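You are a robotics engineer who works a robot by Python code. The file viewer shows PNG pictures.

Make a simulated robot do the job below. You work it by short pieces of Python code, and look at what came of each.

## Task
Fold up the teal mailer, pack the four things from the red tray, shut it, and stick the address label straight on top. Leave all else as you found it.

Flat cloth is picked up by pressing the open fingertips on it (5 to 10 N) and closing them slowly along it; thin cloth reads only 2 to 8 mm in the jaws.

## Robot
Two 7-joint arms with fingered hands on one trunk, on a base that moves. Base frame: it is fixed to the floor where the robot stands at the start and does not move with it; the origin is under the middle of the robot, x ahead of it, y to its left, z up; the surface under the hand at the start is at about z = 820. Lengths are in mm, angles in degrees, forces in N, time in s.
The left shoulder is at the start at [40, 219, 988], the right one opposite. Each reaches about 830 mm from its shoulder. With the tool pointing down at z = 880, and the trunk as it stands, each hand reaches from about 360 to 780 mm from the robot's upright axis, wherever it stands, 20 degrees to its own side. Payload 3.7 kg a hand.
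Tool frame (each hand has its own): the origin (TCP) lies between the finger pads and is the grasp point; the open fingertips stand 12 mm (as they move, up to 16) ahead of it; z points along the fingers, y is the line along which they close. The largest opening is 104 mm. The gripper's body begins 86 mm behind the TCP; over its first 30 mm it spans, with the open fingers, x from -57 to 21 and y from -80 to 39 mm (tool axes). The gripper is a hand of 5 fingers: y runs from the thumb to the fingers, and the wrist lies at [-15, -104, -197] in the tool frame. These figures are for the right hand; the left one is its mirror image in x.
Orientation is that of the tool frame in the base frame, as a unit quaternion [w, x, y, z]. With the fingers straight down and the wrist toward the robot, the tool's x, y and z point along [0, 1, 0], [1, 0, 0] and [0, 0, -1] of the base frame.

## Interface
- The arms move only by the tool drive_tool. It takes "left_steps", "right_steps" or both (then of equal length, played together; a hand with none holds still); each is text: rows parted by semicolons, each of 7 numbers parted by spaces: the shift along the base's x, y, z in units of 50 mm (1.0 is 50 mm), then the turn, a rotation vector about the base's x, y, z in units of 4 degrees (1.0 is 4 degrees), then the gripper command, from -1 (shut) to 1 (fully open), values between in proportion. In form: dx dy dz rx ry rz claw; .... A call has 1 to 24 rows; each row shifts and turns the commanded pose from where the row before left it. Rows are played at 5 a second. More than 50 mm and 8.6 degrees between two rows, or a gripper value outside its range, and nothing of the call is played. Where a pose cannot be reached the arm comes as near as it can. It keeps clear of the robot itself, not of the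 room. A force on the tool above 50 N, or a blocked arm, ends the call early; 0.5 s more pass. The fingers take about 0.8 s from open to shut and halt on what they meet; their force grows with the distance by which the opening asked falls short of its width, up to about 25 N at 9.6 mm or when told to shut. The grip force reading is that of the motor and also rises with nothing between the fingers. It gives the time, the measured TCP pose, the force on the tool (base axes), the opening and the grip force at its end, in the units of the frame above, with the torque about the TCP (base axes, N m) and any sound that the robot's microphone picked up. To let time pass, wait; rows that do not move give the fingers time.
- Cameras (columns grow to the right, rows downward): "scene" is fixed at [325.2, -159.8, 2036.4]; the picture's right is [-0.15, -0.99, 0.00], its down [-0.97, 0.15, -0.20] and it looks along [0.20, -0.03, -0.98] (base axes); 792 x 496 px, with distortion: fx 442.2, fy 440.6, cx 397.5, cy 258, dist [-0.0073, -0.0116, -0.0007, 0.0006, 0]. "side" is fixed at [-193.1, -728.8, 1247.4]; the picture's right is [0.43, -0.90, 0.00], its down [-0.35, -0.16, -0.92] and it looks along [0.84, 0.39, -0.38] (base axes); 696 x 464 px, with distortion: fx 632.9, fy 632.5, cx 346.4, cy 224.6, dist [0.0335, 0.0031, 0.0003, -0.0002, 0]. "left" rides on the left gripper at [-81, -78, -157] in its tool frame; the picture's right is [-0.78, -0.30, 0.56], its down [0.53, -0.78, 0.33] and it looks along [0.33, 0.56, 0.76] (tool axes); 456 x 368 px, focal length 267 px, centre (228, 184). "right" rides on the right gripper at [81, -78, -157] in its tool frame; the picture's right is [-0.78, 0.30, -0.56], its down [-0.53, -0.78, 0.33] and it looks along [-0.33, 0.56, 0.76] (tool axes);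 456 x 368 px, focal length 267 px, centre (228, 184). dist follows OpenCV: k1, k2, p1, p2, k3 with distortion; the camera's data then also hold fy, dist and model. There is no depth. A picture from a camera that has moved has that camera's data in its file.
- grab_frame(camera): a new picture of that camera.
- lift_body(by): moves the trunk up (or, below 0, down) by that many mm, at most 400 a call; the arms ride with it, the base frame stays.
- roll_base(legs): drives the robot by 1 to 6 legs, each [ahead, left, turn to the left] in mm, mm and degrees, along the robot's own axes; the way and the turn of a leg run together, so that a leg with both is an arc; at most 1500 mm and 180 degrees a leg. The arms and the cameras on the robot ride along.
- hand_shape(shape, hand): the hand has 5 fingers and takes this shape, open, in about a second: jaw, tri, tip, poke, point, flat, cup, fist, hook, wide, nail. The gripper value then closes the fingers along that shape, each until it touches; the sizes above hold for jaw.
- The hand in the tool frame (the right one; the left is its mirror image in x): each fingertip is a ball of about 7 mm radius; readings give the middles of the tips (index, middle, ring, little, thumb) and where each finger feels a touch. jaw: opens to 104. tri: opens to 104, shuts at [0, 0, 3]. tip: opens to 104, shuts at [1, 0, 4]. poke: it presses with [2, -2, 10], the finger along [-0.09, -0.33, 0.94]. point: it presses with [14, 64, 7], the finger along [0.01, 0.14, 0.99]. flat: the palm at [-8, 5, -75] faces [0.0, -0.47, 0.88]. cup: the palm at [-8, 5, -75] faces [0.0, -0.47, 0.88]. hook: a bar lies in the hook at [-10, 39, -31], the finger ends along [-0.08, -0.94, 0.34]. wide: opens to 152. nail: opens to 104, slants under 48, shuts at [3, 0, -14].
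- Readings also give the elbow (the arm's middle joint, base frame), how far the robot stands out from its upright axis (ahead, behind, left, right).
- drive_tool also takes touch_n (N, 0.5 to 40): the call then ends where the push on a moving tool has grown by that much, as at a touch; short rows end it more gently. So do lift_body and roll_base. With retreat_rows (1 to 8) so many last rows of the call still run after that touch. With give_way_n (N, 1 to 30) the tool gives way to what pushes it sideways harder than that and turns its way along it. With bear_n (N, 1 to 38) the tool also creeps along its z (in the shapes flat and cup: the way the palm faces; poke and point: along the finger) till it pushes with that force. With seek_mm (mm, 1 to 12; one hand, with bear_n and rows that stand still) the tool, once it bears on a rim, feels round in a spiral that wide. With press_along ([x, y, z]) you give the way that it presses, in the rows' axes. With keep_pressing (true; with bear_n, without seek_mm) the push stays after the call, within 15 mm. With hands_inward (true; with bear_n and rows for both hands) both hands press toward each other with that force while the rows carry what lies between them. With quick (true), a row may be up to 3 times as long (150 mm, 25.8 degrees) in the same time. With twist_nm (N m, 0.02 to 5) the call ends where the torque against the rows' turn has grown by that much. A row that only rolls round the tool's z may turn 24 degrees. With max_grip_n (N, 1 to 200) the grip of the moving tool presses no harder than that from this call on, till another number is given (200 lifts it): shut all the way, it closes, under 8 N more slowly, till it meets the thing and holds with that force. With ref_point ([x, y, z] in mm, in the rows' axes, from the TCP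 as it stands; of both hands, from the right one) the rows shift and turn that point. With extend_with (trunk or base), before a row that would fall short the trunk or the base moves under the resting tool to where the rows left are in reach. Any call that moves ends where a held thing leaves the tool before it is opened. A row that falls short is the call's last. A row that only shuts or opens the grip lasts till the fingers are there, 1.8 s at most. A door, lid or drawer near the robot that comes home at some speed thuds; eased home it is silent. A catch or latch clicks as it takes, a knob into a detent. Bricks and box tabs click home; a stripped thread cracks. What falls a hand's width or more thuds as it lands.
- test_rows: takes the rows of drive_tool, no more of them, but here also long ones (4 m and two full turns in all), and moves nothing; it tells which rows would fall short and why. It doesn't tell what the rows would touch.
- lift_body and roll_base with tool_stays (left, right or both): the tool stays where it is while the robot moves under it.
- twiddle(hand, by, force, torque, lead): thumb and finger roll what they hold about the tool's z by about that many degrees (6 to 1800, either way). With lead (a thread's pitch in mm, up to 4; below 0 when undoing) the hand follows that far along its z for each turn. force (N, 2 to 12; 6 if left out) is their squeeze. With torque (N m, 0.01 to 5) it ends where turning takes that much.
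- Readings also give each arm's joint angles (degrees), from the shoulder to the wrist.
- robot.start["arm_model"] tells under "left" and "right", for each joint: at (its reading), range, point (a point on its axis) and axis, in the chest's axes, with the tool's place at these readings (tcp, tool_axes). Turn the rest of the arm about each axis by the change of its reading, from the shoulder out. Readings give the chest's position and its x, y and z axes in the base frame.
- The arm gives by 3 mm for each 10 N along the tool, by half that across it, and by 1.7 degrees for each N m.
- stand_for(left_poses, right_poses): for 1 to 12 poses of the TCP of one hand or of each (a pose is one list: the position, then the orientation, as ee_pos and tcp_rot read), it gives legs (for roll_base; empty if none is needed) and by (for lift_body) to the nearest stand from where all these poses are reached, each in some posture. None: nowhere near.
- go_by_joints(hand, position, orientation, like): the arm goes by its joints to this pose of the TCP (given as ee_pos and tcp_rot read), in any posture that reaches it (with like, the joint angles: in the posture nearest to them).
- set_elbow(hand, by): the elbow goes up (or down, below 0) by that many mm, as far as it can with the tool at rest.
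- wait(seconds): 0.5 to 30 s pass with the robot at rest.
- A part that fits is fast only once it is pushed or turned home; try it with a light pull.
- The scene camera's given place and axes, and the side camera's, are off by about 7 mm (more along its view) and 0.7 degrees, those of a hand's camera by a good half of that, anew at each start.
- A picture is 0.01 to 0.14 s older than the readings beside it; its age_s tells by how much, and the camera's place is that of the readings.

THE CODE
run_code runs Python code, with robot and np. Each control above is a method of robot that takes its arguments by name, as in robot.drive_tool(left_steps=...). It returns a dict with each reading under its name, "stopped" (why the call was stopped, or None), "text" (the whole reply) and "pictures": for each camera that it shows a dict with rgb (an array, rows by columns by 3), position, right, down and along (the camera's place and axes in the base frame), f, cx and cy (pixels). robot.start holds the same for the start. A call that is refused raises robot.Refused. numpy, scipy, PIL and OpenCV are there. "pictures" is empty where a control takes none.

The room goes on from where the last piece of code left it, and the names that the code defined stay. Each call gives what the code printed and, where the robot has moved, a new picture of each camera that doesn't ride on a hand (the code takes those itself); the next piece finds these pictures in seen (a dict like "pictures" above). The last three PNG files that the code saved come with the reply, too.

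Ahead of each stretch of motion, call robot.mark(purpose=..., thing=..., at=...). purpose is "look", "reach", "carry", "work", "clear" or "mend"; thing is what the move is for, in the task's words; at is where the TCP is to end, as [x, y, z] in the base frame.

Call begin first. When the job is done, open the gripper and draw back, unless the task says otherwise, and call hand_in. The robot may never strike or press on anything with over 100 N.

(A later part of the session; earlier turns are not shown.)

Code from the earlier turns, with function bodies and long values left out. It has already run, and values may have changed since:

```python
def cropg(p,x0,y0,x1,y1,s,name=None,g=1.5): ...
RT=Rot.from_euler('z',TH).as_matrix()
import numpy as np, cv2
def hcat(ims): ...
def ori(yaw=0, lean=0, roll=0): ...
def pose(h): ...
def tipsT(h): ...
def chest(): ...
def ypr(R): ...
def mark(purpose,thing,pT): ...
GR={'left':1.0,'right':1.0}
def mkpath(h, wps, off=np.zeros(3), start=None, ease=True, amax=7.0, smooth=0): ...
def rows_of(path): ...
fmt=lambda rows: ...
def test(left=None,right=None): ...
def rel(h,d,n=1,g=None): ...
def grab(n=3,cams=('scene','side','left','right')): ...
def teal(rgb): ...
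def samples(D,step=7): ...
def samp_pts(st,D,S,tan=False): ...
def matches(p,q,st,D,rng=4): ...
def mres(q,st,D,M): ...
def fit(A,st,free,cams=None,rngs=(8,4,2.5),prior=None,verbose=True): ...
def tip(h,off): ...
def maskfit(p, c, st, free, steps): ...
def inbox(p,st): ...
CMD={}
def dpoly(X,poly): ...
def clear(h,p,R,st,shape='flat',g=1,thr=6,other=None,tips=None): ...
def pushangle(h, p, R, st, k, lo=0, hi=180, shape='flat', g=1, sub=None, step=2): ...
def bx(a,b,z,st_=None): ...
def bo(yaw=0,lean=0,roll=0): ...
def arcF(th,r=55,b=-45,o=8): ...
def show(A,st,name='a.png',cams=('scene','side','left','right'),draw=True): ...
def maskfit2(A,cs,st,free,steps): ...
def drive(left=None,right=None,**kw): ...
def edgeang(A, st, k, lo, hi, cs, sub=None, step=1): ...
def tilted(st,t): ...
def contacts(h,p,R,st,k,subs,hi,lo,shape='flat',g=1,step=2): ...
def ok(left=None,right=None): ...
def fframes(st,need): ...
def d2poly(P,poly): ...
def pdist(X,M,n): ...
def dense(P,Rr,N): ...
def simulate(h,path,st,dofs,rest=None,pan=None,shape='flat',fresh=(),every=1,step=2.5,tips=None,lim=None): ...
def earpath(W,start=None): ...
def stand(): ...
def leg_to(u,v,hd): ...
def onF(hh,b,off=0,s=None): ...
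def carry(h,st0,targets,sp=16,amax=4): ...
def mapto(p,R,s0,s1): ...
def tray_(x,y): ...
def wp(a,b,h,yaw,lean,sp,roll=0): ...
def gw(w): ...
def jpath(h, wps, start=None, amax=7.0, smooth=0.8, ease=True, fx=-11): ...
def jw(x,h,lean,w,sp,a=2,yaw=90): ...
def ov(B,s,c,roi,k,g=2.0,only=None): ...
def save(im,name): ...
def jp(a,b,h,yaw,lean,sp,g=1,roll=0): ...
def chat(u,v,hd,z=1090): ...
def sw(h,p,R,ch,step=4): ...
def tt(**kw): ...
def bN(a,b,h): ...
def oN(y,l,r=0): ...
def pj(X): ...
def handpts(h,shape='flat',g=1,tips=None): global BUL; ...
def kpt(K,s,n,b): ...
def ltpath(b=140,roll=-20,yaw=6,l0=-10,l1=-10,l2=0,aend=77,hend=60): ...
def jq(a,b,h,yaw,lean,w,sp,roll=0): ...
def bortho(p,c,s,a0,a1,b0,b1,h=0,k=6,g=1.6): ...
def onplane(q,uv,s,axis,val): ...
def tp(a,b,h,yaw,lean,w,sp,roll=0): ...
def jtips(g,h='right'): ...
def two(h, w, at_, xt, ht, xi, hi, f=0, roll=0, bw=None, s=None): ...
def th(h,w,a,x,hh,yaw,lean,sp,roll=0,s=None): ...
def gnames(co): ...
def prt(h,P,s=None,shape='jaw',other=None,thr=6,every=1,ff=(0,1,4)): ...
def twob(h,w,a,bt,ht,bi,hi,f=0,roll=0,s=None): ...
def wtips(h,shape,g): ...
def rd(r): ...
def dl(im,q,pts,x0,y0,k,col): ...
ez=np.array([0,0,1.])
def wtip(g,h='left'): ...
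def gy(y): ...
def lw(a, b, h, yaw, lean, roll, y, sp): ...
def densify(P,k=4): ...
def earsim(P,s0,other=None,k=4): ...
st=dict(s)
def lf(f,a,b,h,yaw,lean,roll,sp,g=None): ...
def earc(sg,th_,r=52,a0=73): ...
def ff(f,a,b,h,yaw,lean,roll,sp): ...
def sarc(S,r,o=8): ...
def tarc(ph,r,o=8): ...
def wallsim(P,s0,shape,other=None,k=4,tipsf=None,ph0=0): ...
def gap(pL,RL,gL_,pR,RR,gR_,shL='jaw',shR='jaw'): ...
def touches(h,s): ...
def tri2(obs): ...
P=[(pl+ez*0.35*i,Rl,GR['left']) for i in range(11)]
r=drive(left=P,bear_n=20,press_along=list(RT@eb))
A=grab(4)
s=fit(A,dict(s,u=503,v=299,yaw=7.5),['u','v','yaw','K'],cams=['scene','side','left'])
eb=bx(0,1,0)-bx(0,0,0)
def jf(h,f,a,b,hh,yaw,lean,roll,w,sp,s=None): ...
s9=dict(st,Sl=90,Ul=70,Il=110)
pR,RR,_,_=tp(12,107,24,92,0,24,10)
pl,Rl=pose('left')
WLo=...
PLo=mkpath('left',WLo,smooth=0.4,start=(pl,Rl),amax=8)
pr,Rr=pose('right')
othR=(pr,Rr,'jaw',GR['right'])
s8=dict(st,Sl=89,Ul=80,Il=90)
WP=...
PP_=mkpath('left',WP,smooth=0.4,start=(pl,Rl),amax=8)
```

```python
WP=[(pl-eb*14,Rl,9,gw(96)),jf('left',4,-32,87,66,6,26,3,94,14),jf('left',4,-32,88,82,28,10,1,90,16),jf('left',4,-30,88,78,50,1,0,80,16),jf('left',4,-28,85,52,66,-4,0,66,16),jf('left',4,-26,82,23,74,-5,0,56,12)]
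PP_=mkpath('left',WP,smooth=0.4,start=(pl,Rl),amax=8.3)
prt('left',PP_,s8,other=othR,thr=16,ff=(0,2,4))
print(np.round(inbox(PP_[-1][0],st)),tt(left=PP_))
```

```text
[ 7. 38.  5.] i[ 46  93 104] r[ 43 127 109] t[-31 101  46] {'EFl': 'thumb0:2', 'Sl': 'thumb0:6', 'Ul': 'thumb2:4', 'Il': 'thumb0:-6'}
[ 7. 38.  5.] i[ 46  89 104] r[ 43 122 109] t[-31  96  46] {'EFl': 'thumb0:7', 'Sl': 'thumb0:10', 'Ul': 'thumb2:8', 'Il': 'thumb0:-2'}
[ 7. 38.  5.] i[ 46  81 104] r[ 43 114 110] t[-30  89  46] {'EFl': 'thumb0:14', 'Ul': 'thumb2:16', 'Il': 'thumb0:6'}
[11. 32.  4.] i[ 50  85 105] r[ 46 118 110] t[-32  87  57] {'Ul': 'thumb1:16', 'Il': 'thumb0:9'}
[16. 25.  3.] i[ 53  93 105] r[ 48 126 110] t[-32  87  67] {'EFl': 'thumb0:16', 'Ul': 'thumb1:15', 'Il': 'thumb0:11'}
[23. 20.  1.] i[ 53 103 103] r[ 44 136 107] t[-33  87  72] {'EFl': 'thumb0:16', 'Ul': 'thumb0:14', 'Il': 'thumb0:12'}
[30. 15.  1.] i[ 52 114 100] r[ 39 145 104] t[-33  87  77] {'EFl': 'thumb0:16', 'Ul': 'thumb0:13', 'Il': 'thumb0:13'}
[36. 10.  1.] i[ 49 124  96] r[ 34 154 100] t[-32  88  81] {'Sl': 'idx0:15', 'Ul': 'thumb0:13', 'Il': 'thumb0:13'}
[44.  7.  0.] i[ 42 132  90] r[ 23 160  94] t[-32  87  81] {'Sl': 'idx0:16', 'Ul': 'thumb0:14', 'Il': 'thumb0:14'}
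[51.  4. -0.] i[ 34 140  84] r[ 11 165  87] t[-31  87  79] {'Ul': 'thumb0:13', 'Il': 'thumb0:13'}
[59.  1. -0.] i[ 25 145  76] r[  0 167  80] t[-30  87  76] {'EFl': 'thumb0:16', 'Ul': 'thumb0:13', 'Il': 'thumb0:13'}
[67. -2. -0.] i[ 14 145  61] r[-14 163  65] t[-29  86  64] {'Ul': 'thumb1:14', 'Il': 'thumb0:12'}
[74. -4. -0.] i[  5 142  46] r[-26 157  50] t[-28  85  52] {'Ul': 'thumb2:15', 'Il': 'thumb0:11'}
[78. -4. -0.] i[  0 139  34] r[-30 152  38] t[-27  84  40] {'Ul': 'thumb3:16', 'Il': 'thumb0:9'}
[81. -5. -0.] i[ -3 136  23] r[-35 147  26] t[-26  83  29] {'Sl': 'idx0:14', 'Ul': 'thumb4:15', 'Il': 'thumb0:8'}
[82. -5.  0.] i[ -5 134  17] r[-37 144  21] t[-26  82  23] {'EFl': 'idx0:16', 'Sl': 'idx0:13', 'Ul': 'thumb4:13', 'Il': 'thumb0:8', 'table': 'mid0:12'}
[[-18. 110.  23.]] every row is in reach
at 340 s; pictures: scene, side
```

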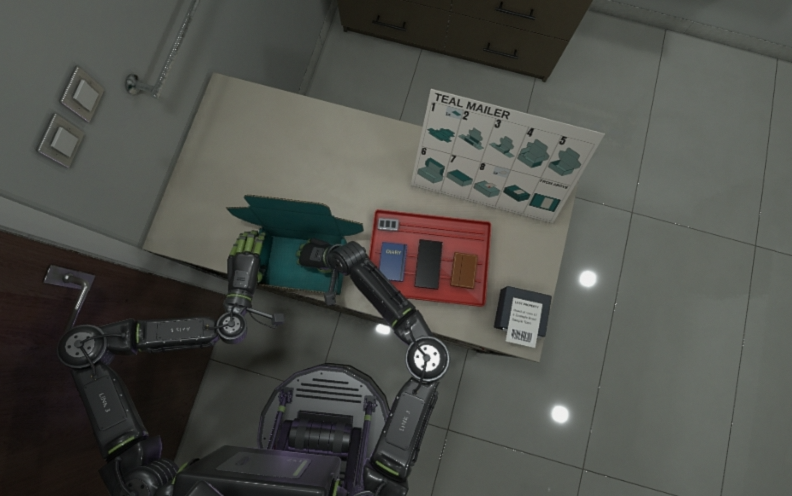

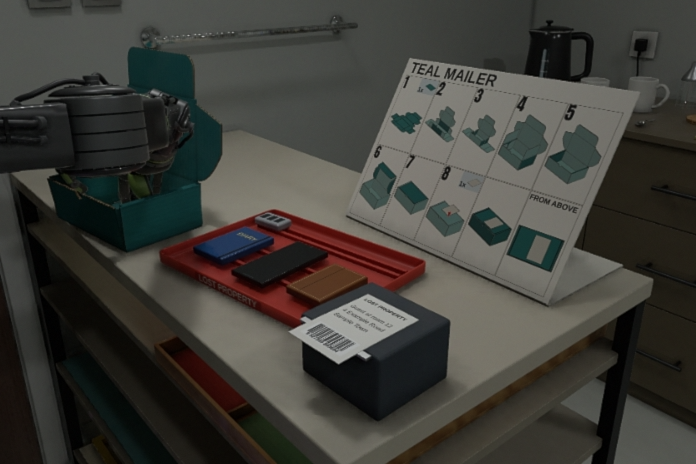

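```python
mark('mend','left inner side wall of the mailer, whose tabs stuck on the floor',PP_[-1][0])
r=drive(left=PP_[:4]); rd(r)
print(CMD['left'][0]-pose('left')[0], ypr(CMD['left'][1])-ypr(pose('left')[1]))
A=grab(3)
s=fit(A,st,['u','v','yaw','K'],cams=['scene','side','left'])
print(np.round([inbox(t,s)[0] for t in tipsT('left')],1)); print(touches('left',s))
s3=dict(s,Sl=89,Ul=78,Il=92)
save(hcat([ov(A,s3,'left',(140,100,330,340),4,2.5,only=['Sl','Ul','Il','F','K']),ov(A,s3,'right',(150,0,400,160),4,2.5,only=['Sl','Ul','Il'])]),'b.png')
```

```text
t=341.6  {'left_touch': [None, None, None, None, [6.8, -54.4, 9.3]], 'right_still pressing with': 34, 'right_touch': [[9.9, 37.6, 11.7], [-7.5, 31.0, 11.8], None, None, [3.2, -39.3, 10.7]], "left joints allow a turn about the tool's z of": [70.0, -90.0]}
  l p [494.4 392.7 905.5] ypr [10.7 31.8  4.8] F [ 1.9 -4.9 -1.1] w 82.2 g 0.1 elb [ 178.  611. 1094.] q [90, 38, -105, 115, 12, -78, 96]
left F(T) [ 1.9 -4.9 -1.1] tq [-0.22, -0.04, 0.22] tips [[-5.8, 46.7, 4.0], [10.7, 47.4, 4.5], [27.4, 47.8, 0.5], [43.1, 47.8, -14.6], [1.5, -48.9, 3.0]] touch [None, None, None, None, [6.8, -54.4, 9.3]]
right F(T) [-2.9  4.1 34.4] tq [-0.15, 0.24, -0.18] tips [[5.9, 36.2, 4.5], [-10.7, 31.4, 4.6], [-27.3, 35.8, 1.9], [-41.8, 37.7, -12.7], [-0.1, -36.0, 2.3]] touch [[9.9, 37.6, 11.7], [-7.5, 31.0, 11.8], None, None, [3.2, -39.3, 10.7]]
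[] None
[ 1.2 -6.2  0.1] [ 0.6 -0.2 -1.1]
u=500.4(0.4) v=300.1(0.5) yaw=7.9(0.1) K=85.4(0.1) {'scene': (168, 0.35), 'side': (102, 0.51), 'left': (52, 1.93)}
[[ 49.1  89.2 104.3]
 [ 48.4 105.7 105.4]
 [ 45.1 121.9 110.2]
 [ 35.8 135.8 124.1]
 [-33.3  92.4  55.3]]
[None, None, None, None, [-35.2, 98.2, 47.4]]
at 342 s; pictures: scene, side, b.png
```

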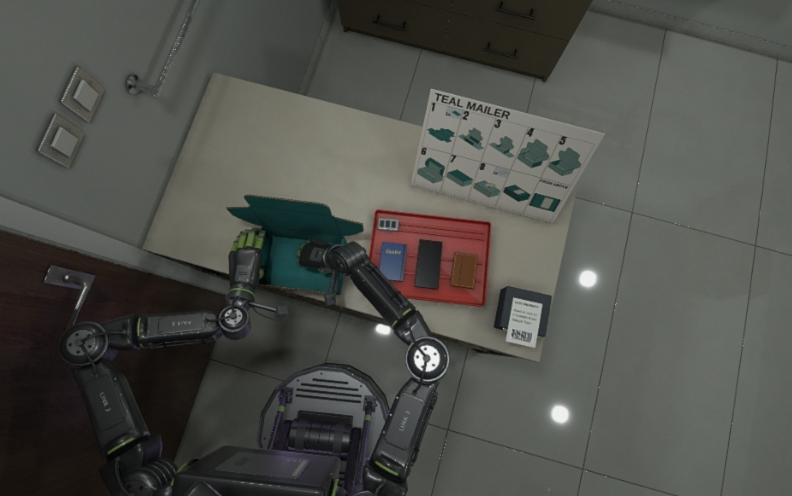

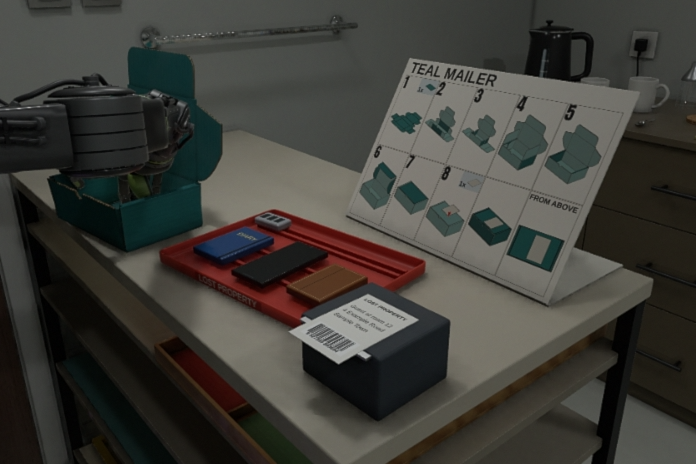

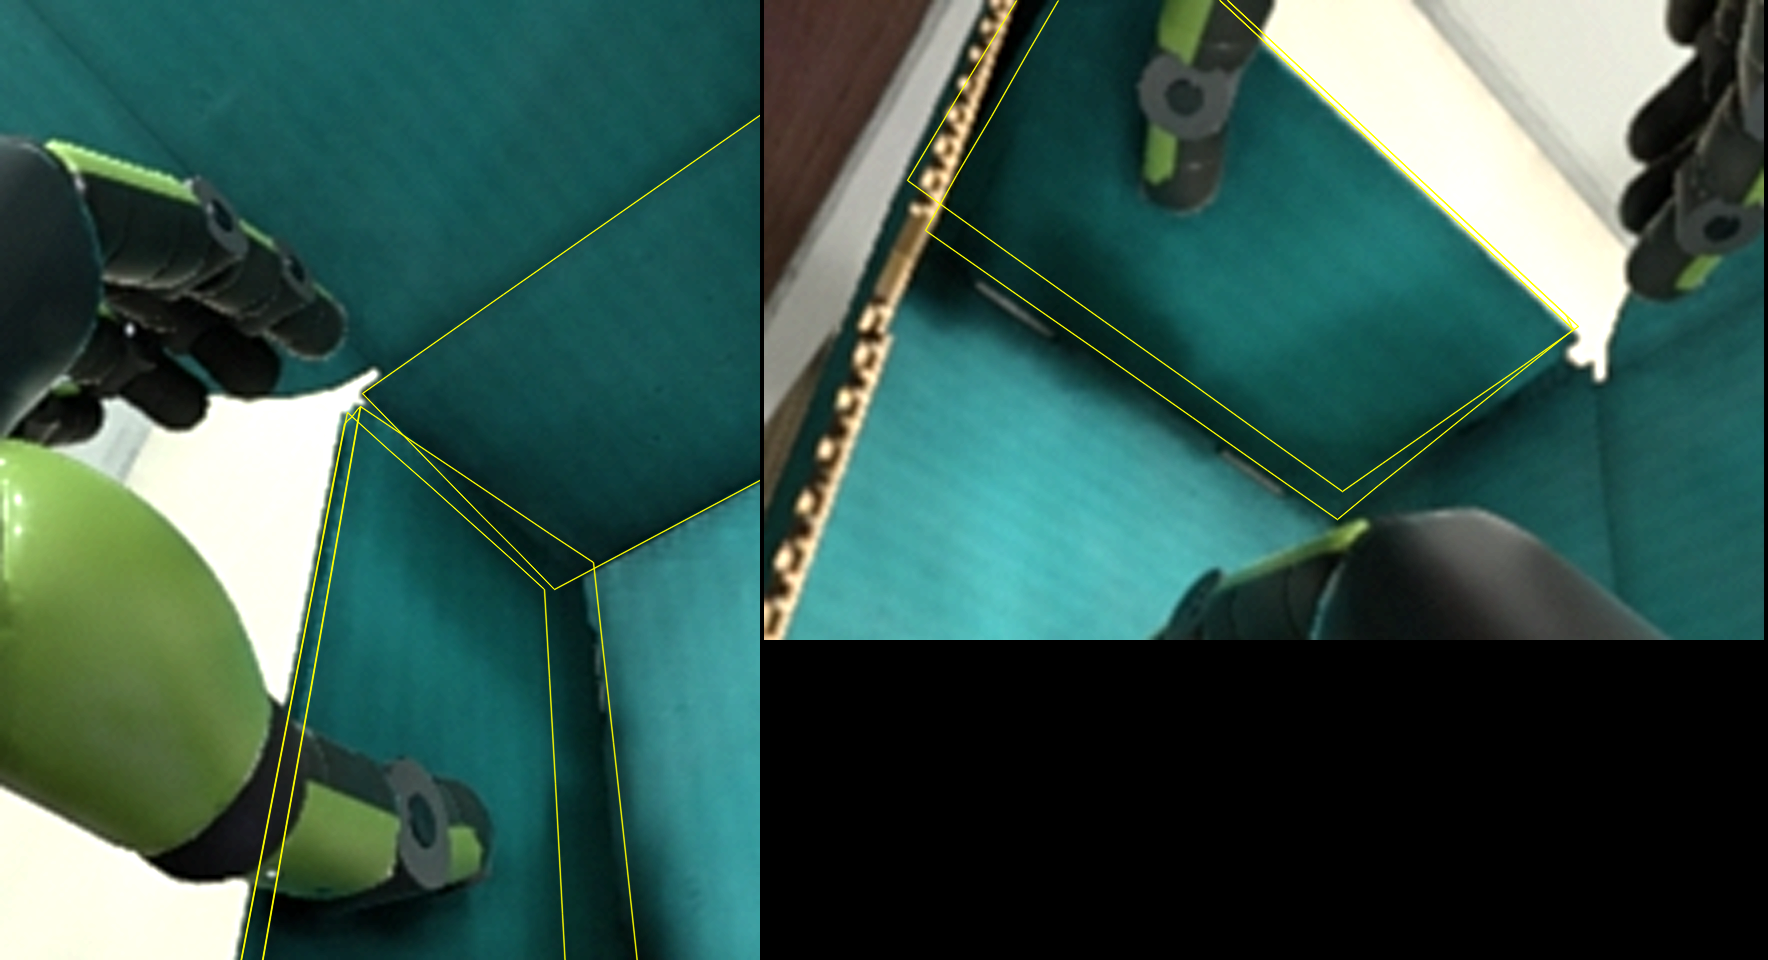

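```python
st.update(u=500.4,v=299.0,yaw=8.0)
ea=bx(1,0,0)-bx(0,0,0); eb=bx(0,1,0)-bx(0,0,0)
pl,Rl=pose('left'); pl=pl+eb*1.3
pr,Rr=pose('right'); othR=(pr,Rr,'jaw',GR['right'])
WP=[jf('left',4,-33,85,62,4,29,4,96,10),jf('left',4,-32,86,82,28,10,1,90,16),jf('left',4,-30,86,78,50,1,0,80,16),jf('left',4,-28,83,52,66,-4,0,66,16),jf('left',4,-26,80,24,74,-5,0,56,12)]
PP_=mkpath('left',WP,smooth=0.4,start=(pl,Rl),amax=8.3)
prt('left',PP_,dict(st,Sl=89,Ul=80,Il=90),other=othR,thr=12,ff=(0,4))
assert ok(left=PP_)
r=drive(left=PP_[:8]); rd(r)
A=grab(2); save(hcat([cropg(A['left'],0,0,456,368,2,None,2.0),cropg(A['right'],150,0,400,160,4,None,2.5)]),'b.png')
print(CMD['left'][0]-pose('left')[0], ypr(CMD['left'][1])-ypr(pose('left')[1]))
```

```text
[11. 32.  5.] i[ 49  91 105] t[-32  93  56] {'EFl': 'thumb0:10', 'Ul': 'thumb1:10', 'Il': 'thumb0:3'}
[11. 30.  4.] i[ 51  88 106] t[-33  89  60] {'Il': 'thumb0:8'}
[17. 26.  3.] i[ 52  92 106] t[-34  85  65] {}
[23. 21.  2.] i[ 52 102 103] t[-34  85  71] {}
[30. 15.  1.] i[ 51 112 100] t[-33  85  76] {}
[36. 10.  1.] i[ 49 122  96] t[-32  86  81] {}
[43.  7.  0.] i[ 42 130  90] t[-32  85  81] {}
[51.  4. -0.] i[ 34 137  84] t[-31  85  79] {}
[58.  1. -0.] i[ 25 143  77] t[-30  85  76] {}
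[66. -2. -0.] i[ 15 143  62] t[-29  84  65] {}
[74. -4. -0.] i[  5 141  47] t[-28  83  53] {}
[77. -4. -0.] i[  1 137  35] t[-27  82  41] {'Il': 'thumb0:12'}
[80. -5. -0.] i[ -3 134  24] t[-26  81  30] {'Il': 'thumb0:11'}
[82. -5.  0.] i[ -5 132  18] t[-26  80  24] {'Sl': 'idx0:11', 'Il': 'thumb0:10'}
t=344.3  {'right_still pressing with': 34, 'right_touch': [[10.5, 38.0, 13.3], [-7.8, 35.0, 11.8], None, None, [4.1, -39.8, 10.9]], "left joints allow a turn about the tool's z of": [180.0, -90.0]}
  l p [487.3 413.3 907.8] ypr [50.1  3.7  0.3] F [-0.3 -0.9  0.8] w 69.8 g 0.1 elb [ 222.  563. 1108.] q [93, 27, -93, 93, 53, -99, 103]
left F(T) [-0.3 -0.9  0.8] tq [-0.01, 0.02, 0.0] tips [[-5.4, 40.2, 4.3], [10.9, 41.4, 3.8], [26.9, 42.4, -0.1], [42.4, 42.3, -13.0], [-0.5, -41.5, 2.9]] touch None
right F(T) [-3.3  4.  33. ] tq [-0.07, 0.13, -0.21] tips [[6.0, 35.7, 4.2], [-10.7, 36.1, 4.7], [-27.3, 35.8, 1.9], [-41.8, 37.7, -12.7], [-0.3, -35.9, 3.2]] touch [[10.5, 38.0, 13.3], [-7.8, 35.0, 11.8], None, None, [4.1, -39.8, 10.9]]
[] None
[-3.  -1.8 -1.1] [ 0.7  0.3 -0.4]
at 344 s; pictures: scene, side, b.png
```

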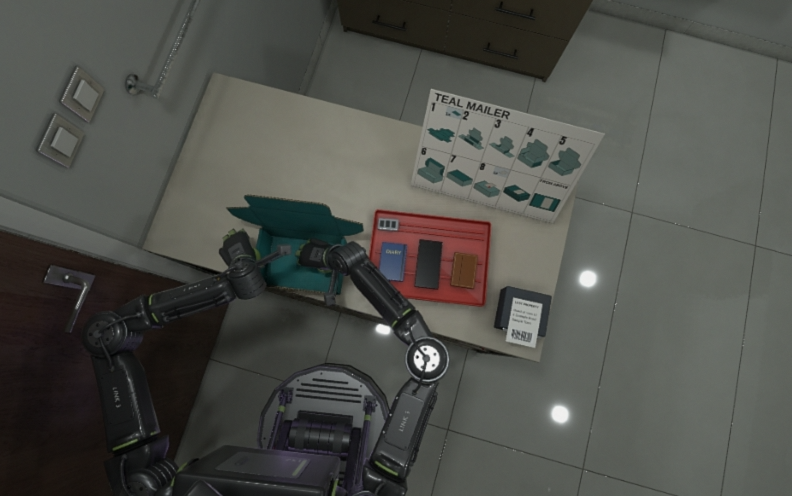

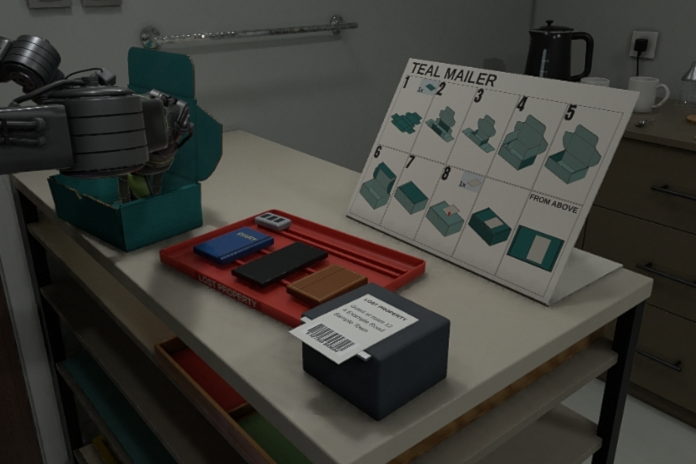

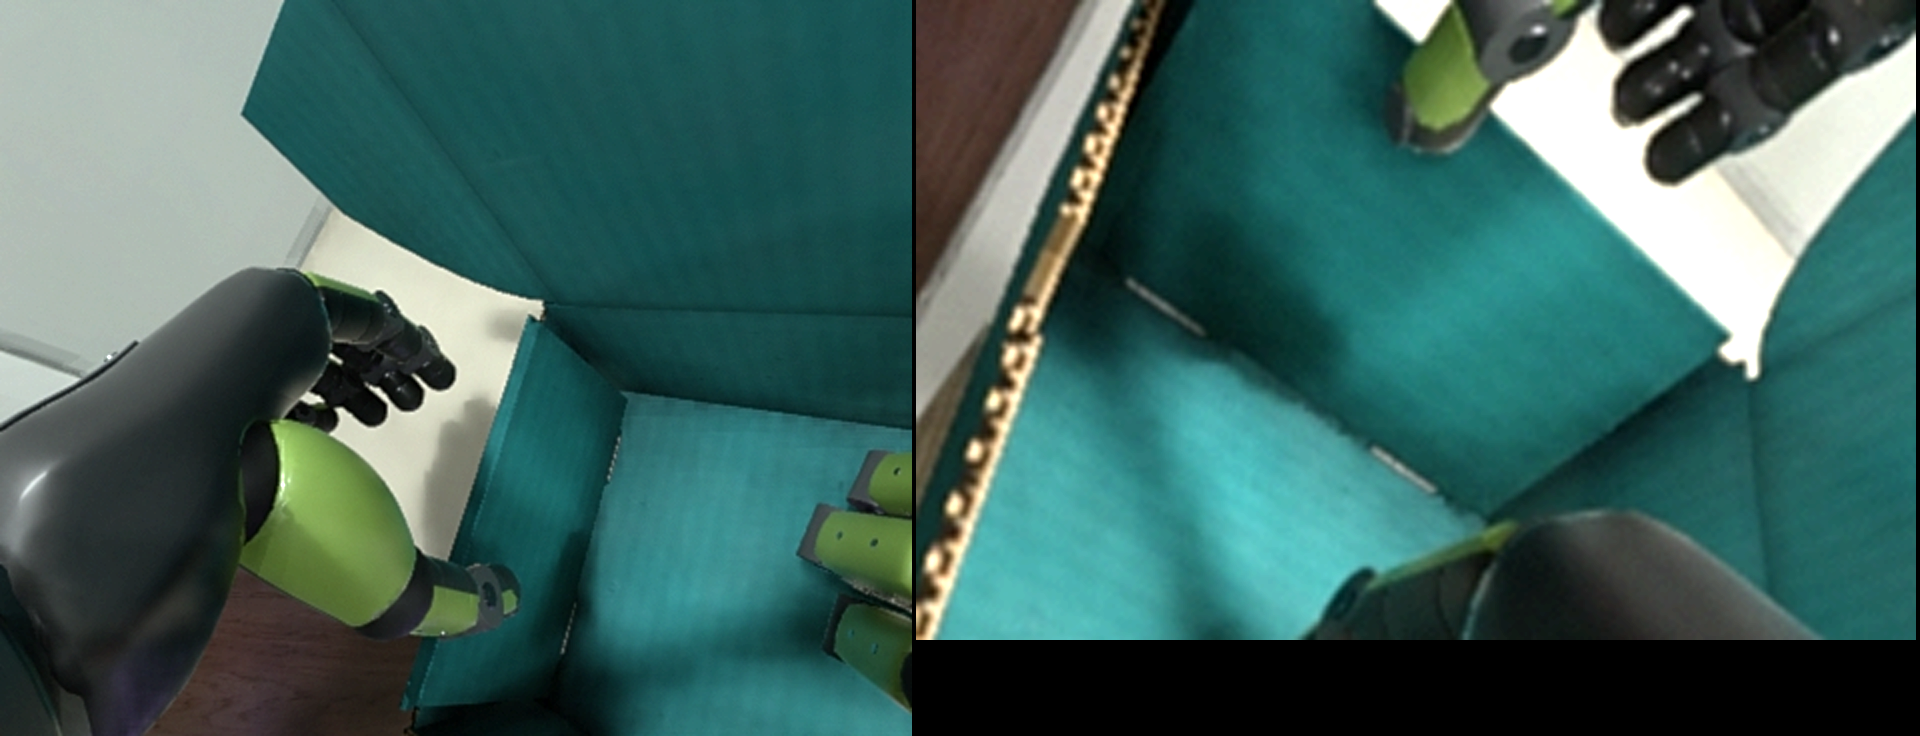

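```python
s=fit(A,dict(st,Sl=89,Ul=80,Il=90),['u','v','yaw','K'],cams=['scene','side','left']); st.update(u=s['u'],v=s['v'],yaw=s['yaw'])
WP=[jf('left',4,-30,86,76,52,1,0,78,16),jf('left',4,-29,83,52,66,-4,0,66,16),jf('left',4,-28,80,24,74,-5,0,56,12)]
PP_=mkpath('left',WP,smooth=0.4,start=pose('left'),amax=8.3)
prt('left',PP_,dict(st,Sl=89,Ul=80,Il=90),other=othR,thr=18,ff=(0,4))
r=drive(left=PP_)
pc,Rc_=CMD['left']
r=drive(left=[(pc,Rc_,GR['left'])]+[(pc+eb*min(i,2)*0.5,Rc_,-1.0) for i in range(1,7)]); rd(r)
A=grab(3); save(hcat([cropg(A['left'],0,0,456,368,2,None,2.0),cropg(A['right'],150,0,400,160,4,None,2.5)]),'b.png')
print(np.round([inbox(t,st)[0] for t in tipsT('left')],1)); print(touches('left',st))
```

```text
u=499.6(0.3) v=299.1(0.2) yaw=8.3(0.1) K=85.3(0.1) {'scene': (190, 0.25), 'side': (105, 0.56), 'left': (50, 0.5)}
[50.  4.  0.] i[ 39 138  85] t[-27  87  81] {'EFl': 'thumb0:18', 'Sl': 'idx0:18', 'Ul': 'thumb0:14', 'Il': 'thumb0:14'}
[54.  3.  0.] i[ 33 140  82] t[-28  86  79] {'EFl': 'thumb0:17', 'Ul': 'thumb0:14', 'Il': 'thumb0:14'}
[61.  1. -0.] i[ 22 143  74] t[-30  85  74] {'EFl': 'thumb0:18', 'Ul': 'thumb0:15', 'Il': 'thumb0:14'}
[68. -2. -0.] i[ 12 142  59] t[-29  84  63] {'Ul': 'thumb1:16', 'Il': 'thumb0:14'}
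[75. -4. -0.] i[  3 140  45] t[-29  83  51] {'Ul': 'thumb2:17', 'Il': 'thumb0:12'}
[78. -4. -0.] i[ -1 137  34] t[-28  82  40] {'Sl': 'idx0:15', 'Ul': 'idx4:16', 'Il': 'thumb0:11'}
[81. -5. -0.] i[ -5 134  23] t[-28  80  29] {'EFl': 'idx0:16', 'EKl': 'idx0:18', 'Sl': 'idx0:12', 'Ul': 'idx5:13', 'Il': 'thumb0:10'}
[82. -5.  0.] i[ -7 132  18] t[-28  80  24] {'base': 'thumb0:18', 'EFl': 'idx0:14', 'EKl': 'idx0:17', 'Sl': 'idx0:11', 'Ul': 'idx5:12', 'Il': 'thumb0:10', 'table': 'mid0:13'}
t=346.1  {'right_still pressing with': 34, 'right_touch': [[9.3, 36.8, 11.6], [-7.3, 35.7, 11.8], None, None, [3.0, -41.9, 11.1]], "left joints allow a turn about the tool's z of": [220.0, -70.0]}
  l p [463.2 402.5 845.7] ypr [82.4 -5.1 -0.2] F [-0.2  0.   1.1] w 40.7 g 0.1 elb [ 239.  531. 1088.] q [88, 21, -96, 81, 66, -105, 131]
t=348.6  {'left_mean force': [-0.48, -0.24, 0.29], 'left_touch': [[-8.5, 5.6, 3.9], [10.3, 1.0, 4.1], None, None, [0.6, -6.1, 1.1]], 'right_mean force': [-0.09, 3.38, 33.58], 'right_still pressing with': 34, 'right_touch': [[9.5, 38.3, 11.8], [-7.6, 35.6, 11.7], None, None, [4.0, -41.0, 10.7]], "left joints allow a turn about the tool's z of": [220.0, -70.0]}
  l p [462.6 404.5 844.3] ypr [82.4 -5.  -0.1] F [-0.  -0.4  0.7] w 6.5 g 21.9 elb [ 239.  531. 1088.] q [88, 21, -96, 81, 66, -105, 131]
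left F(T) [-0.  -0.4  0.7] tq [0.02, -0.02, -0.01] tips [[-6.1, 9.7, 3.7], [12.2, 6.0, 3.2], [27.4, 3.9, -0.2], [42.4, 5.9, -11.2], [-0.3, -10.9, 1.1]] touch [[-8.5, 5.6, 3.9], [10.3, 1.0, 4.1], None, None, [0.6, -6.1, 1.1]]
right F(T) [-2.7  3.  33.7] tq [-0.14, 0.12, 0.05] tips [[6.0, 35.7, 4.2], [-10.2, 37.2, 3.9], [-27.3, 35.8, 1.9], [-41.8, 37.7, -12.7], [0.7, -36.7, 3.0]] touch [[9.5, 38.3, 11.8], [-7.6, 35.6, 11.7], None, None, [4.0, -41.0, 10.7]]
[] None
[[-13.  117.   17.8]
 [-31.6 118.5  18.6]
 [-46.7 120.9  22.1]
 [-60.4 127.8  32.9]
 [-24.2  99.   22.1]]
[[-11.8, 112.4, 17.9], [-31.2, 113.1, 18.1], None, None, [-23.7, 103.9, 21.7]]
at 349 s; pictures: scene, side, b.png
```

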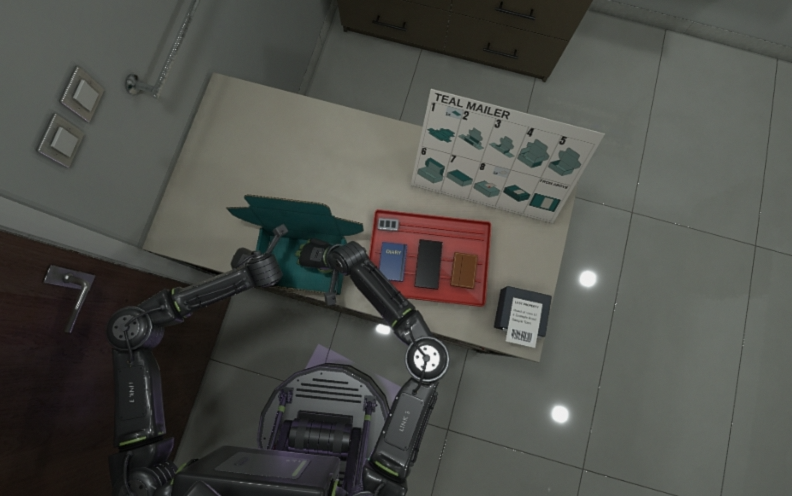

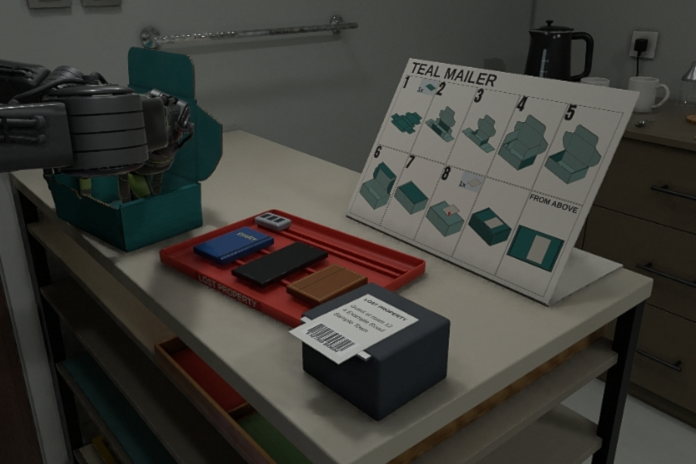

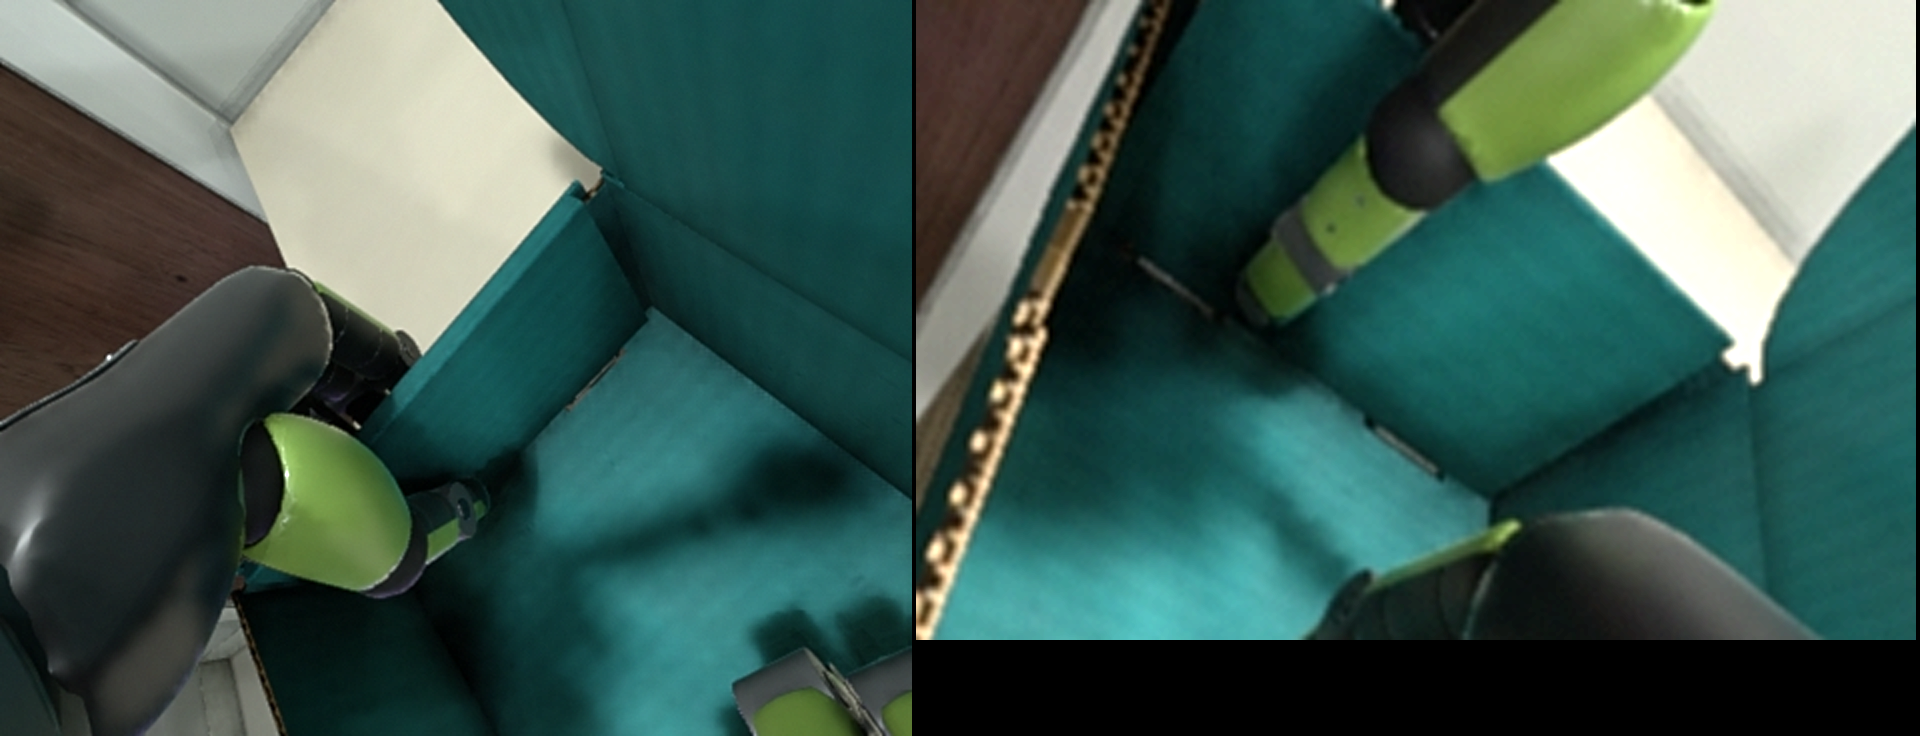

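```python
B=grab(8,cams=('left','right'))
save(hcat([cropg(B['left'],265,150,335,225,12,None,3.0),cropg(B['right'],190,50,300,130,9,None,3.0)]),'a.png')
save(cropg(B['left'],255,75,335,135,14,None,2.5),'b.png')
```

```text
at 349 s; pictures: a.png, b.png
```

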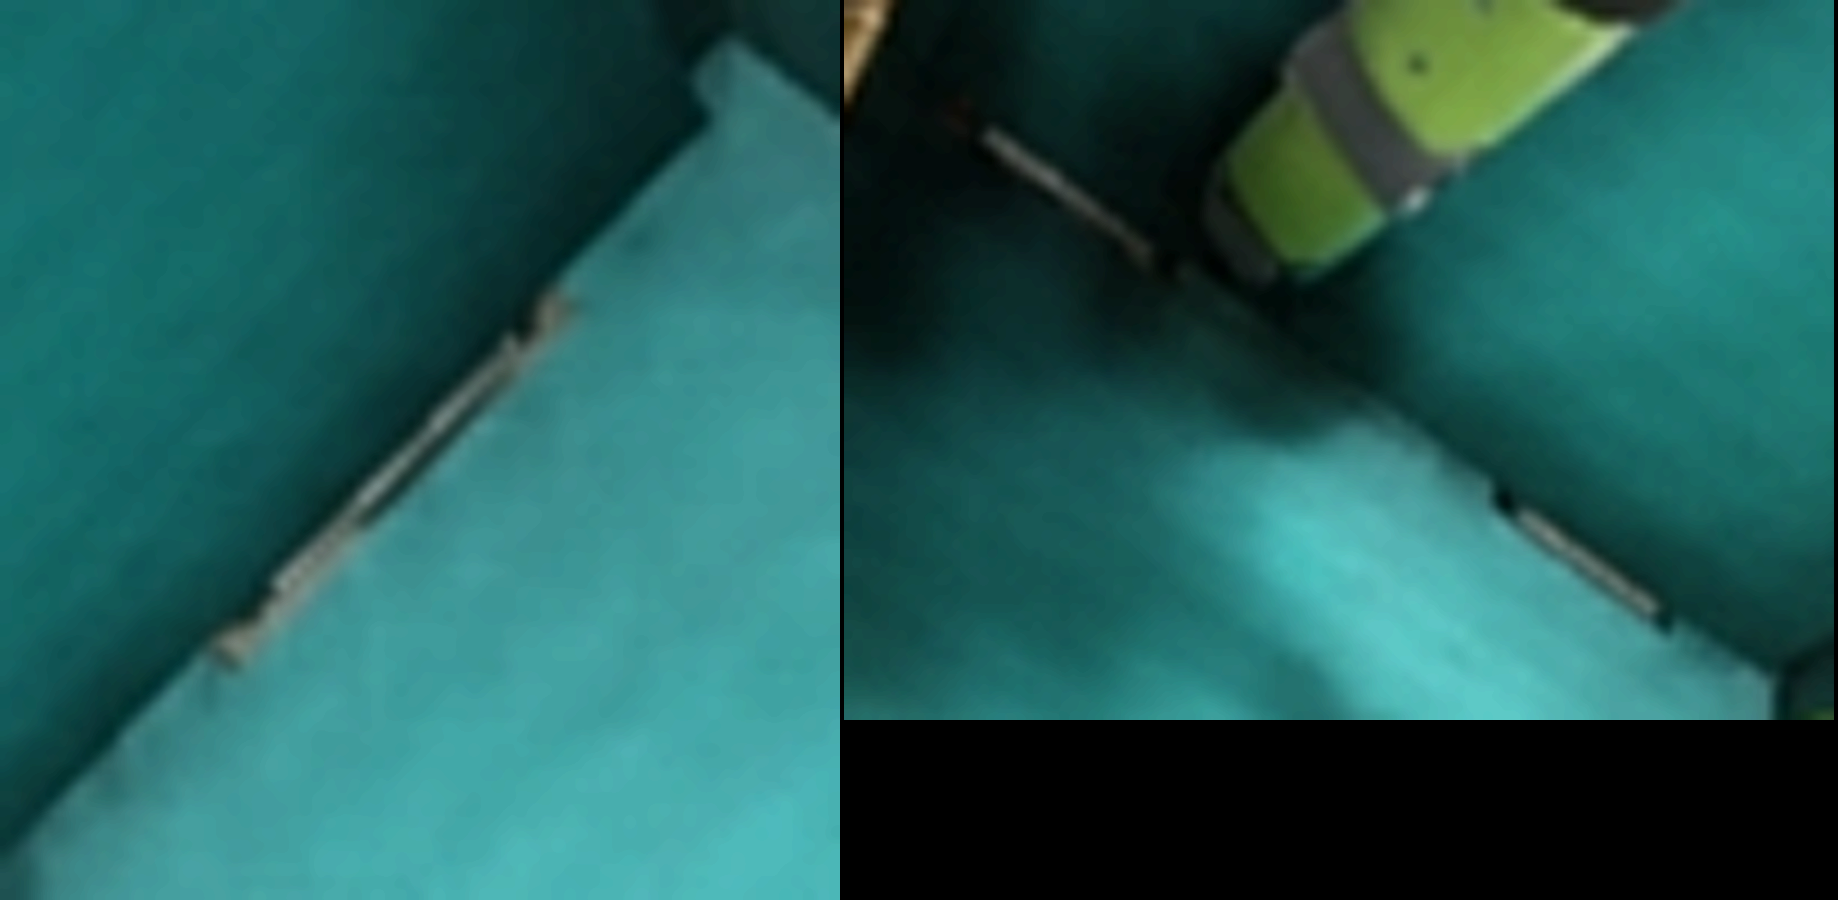

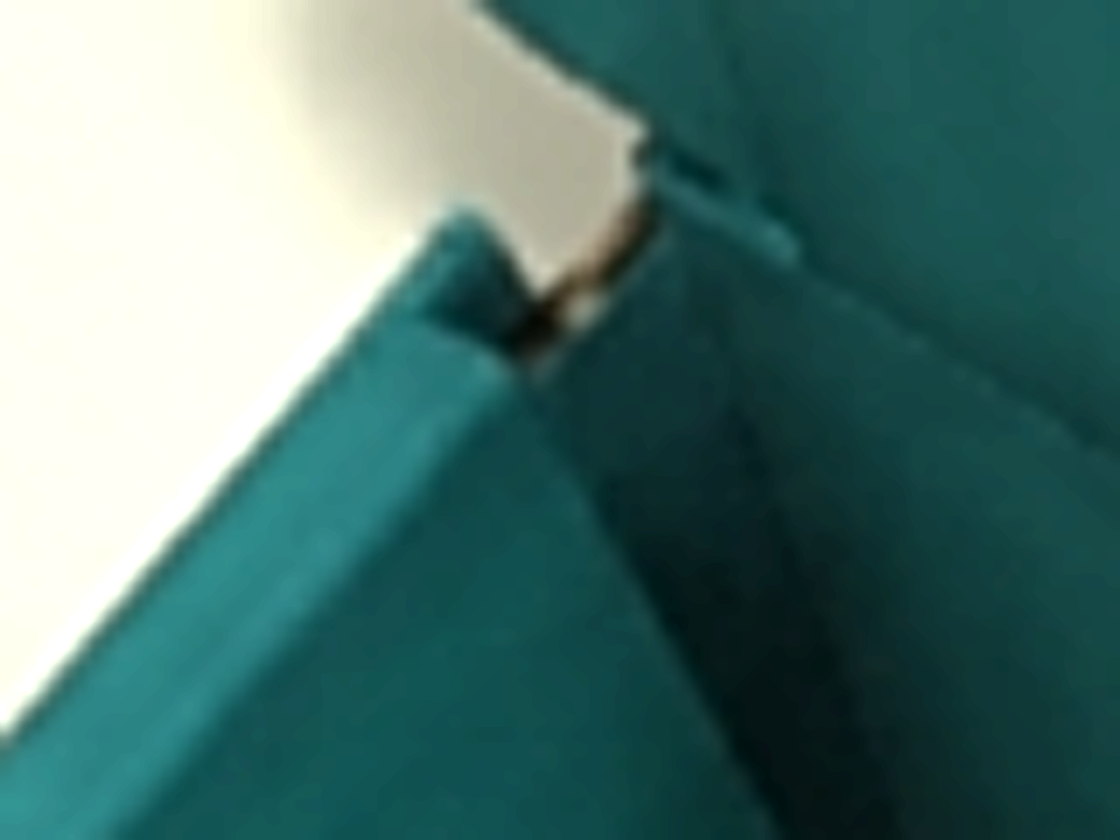

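```python
st.update(Sl=90,Ul=65,Il=115)
s9=dict(st); 
GR['left']=gw(21)
WC=[jf('left',4,-25,101.5,28,70,-3,0,36,6),jf('left',4,-28,102,40,58,3,0,62,8),jf('left',4,-32,101.5,50,42,14,1,86,9),jf('left',4,-36,101,50,22,27,3,96,9),(*twob('left',96,-38,101,46,106.5,91,f=1,roll=7),6,gw(96))]
PC=mkpath('left',WC,smooth=0.3,start=CMD['left'],amax=6)
pr,Rr=pose('right'); othR=(pr,Rr,'jaw',GR['right'])
prt('left',PC,s9,other=othR,thr=6,ff=(0,1,4))
assert ok(left=PC)
mark('work','top of the left side wall of the mailer',PC[-1][0])
r=drive(left=PC); rd(r)
A=grab(4)
s=fit(A,st,['u','v','yaw','K'],cams=['scene','side','left'])
print(np.round([inbox(t,s)[0] for t in tipsT('left')],1)); print(touches('left',s))
save(hcat([ov(A,s,'left',(140,100,330,340),4,2.5,only=['Sl','Ul','Il','F','K']),cropg(A['right'],150,0,400,160,4,None,2.5)]),'b.png')
```

```text
[82. -5.  0.] i[-12 116  19] m[-28 121  19] t[-23  98  22] {'EFl': 'idx0:-2', 'Sl': 'idx0:-5', 'Ul': 'thumb4:5', 'Il': 'idx0:1'}
[81. -5. -0.] i[-11 120  21] m[-27 125  21] t[-24  99  24] {'EFl': 'idx0:2', 'Sl': 'idx0:-1', 'Ul': 'thumb4:4', 'Il': 'thumb0:1'}
[79. -4. -0.] i[ -8 129  23] m[-25 134  23] t[-24 100  26] {'EFl': 'thumb0:3', 'Sl': 'thumb0:6', 'Ul': 'thumb4:3', 'Il': 'thumb0:-1'}
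[76. -2. -0.] i[ -4 137  28] m[-20 143  28] t[-25 101  30] {'EFl': 'thumb0:2', 'Sl': 'thumb0:5', 'Ul': 'thumb3:1', 'Il': 'thumb0:-2'}
[71.  1. -0.] i[  2 144  35] m[-13 152  35] t[-26 101  35] {'EFl': 'thumb0:2', 'Sl': 'thumb0:5', 'Ul': 'thumb3:2', 'Il': 'thumb0:-2'}
[66.  3. -0.] i[ 10 151  42] m[ -4 160  42] t[-28 102  40] {'EFl': 'thumb0:1', 'Sl': 'thumb0:4', 'Ul': 'thumb2:3', 'Il': 'thumb0:-2'}
[61.  6. -0.] i[ 17 153  50] m[  4 163  50] t[-29 101  43] {'EFl': 'thumb0:2', 'Sl': 'thumb0:5', 'Ul': 'thumb2:3', 'Il': 'thumb0:-1'}
[57. 10.  0.] i[ 24 153  58] m[ 12 165  58] t[-30 101  47] {'EFl': 'thumb0:2', 'Sl': 'thumb0:5', 'Ul': 'thumb2:3', 'Il': 'thumb0:-1', 'other': 'cam-palm:43'}
[52. 13.  1.] i[ 32 153  67] m[ 20 166  67] t[-32 101  49] {'EFl': 'thumb0:2', 'Sl': 'thumb0:5', 'Ul': 'thumb2:3', 'Il': 'thumb0:-2', 'other': 'cam-palm:40'}
[47. 16.  1.] i[ 37 149  74] m[ 26 163  73] t[-33 101  50] {'EFl': 'thumb0:2', 'Sl': 'thumb0:5', 'Ul': 'thumb2:4', 'Il': 'thumb0:-1', 'other': 'cam-palm:40'}
[42. 20.  1.] i[ 40 143  79] m[ 31 157  79] t[-34 101  50] {'EFl': 'thumb0:2', 'Sl': 'thumb0:5', 'Ul': 'thumb2:5', 'Il': 'thumb0:-1', 'other': 'cam-palm:44'}
[37. 23.  2.] i[ 43 137  85] m[ 35 152  85] t[-35 101  50] {'EFl': 'thumb0:2', 'Sl': 'thumb0:5', 'Ul': 'thumb2:6', 'Il': 'thumb0:-1', 'other': 'cam-cam:44'}
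[32. 26.  3.] i[ 45 130  91] m[ 38 146  91] t[-36 101  50] {'EFl': 'thumb0:2', 'Sl': 'thumb0:5', 'Ul': 'thumb2:6', 'Il': 'thumb0:-1', 'other': 'cam-cam:42'}
[26. 27.  4.] i[ 47 122  92] m[ 41 138  92] t[-37 101  49] {'EFl': 'thumb0:2', 'Sl': 'thumb0:5', 'Ul': 'thumb2:5', 'Il': 'thumb0:-1'}
[20. 28.  5.] i[ 47 112  92] m[ 44 129  92] t[-38 101  48] {'EFl': 'thumb0:2', 'Sl': 'thumb0:5', 'Ul': 'thumb2:5', 'Il': 'thumb0:-1'}
[14. 28.  5.] i[ 48 103  91] m[ 45 120  92] t[-38 101  47] {'EFl': 'thumb0:2', 'Sl': 'thumb0:5', 'Ul': 'thumb2:4', 'Il': 'thumb0:-1'}
[ 8. 28.  6.] i[47 94 90] m[ 47 111  91] t[-38 101  46] {'EFl': 'thumb0:2', 'Sl': 'thumb0:5', 'Ul': 'thumb2:4', 'Il': 'thumb0:-1'}
[ 4. 28.  7.] i[47 90 90] m[ 47 106  91] t[-38 101  46] {'EFl': 'thumb0:2', 'Sl': 'thumb0:5', 'Ul': 'thumb2:3', 'Il': 'thumb0:-1'}
t=352.5  {'left_touch': [None, None, None, None, [2.9, -51.4, 7.4]], 'right_still pressing with': 34, 'right_touch': [[9.0, 38.0, 11.8], [-7.9, 35.0, 11.8], None, None, [4.3, -40.7, 11.7]], "left joints allow a turn about the tool's z of": [60.0, -100.0]}
  l p [486.7 393.3 893.4] ypr [ 4.8 28.1  7. ] F [-1.5 -5.3  2.7] w 84.4 g 0.0 elb [ 183.  602. 1140.] q [102, 37, -120, 116, 17, -69, 102]
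left F(T) [-1.5 -5.3  2.7] tq [-0.08, 0.17, 0.24] tips [[-5.8, 46.7, 4.0], [11.1, 48.5, 3.4], [27.2, 48.1, -0.2], [42.7, 46.6, -13.6], [-1.9, -49.7, 4.3]] touch [None, None, None, None, [2.9, -51.4, 7.4]]
right F(T) [ 1.1  3.7 34.5] tq [-0.57, 0.28, -0.07] tips [[5.0, 36.6, 3.5], [-11.4, 35.2, 4.0], [-27.3, 35.8, 1.9], [-41.8, 37.7, -12.7], [-1.1, -36.4, 3.4]] touch [[9.0, 38.0, 11.8], [-7.9, 35.0, 11.8], None, None, [4.3, -40.7, 11.7]]
[] None
u=500.2(0.4) v=298.7(0.4) yaw=7.9(0.2) K=85.4(0.1) {'scene': (172, 0.34), 'side': (104, 0.38), 'left': (34, 2.24)}
[[ 42.6  87.9  89.3]
 [ 43.9 104.5  92.5]
 [ 41.8 120.2  97.2]
 [ 34.  134.4 109.9]
 [-42.2  96.4  44. ]]
[None, None, None, None, [-42.2, 101.6, 41.0]]
at 352 s; pictures: scene, side, b.png
```

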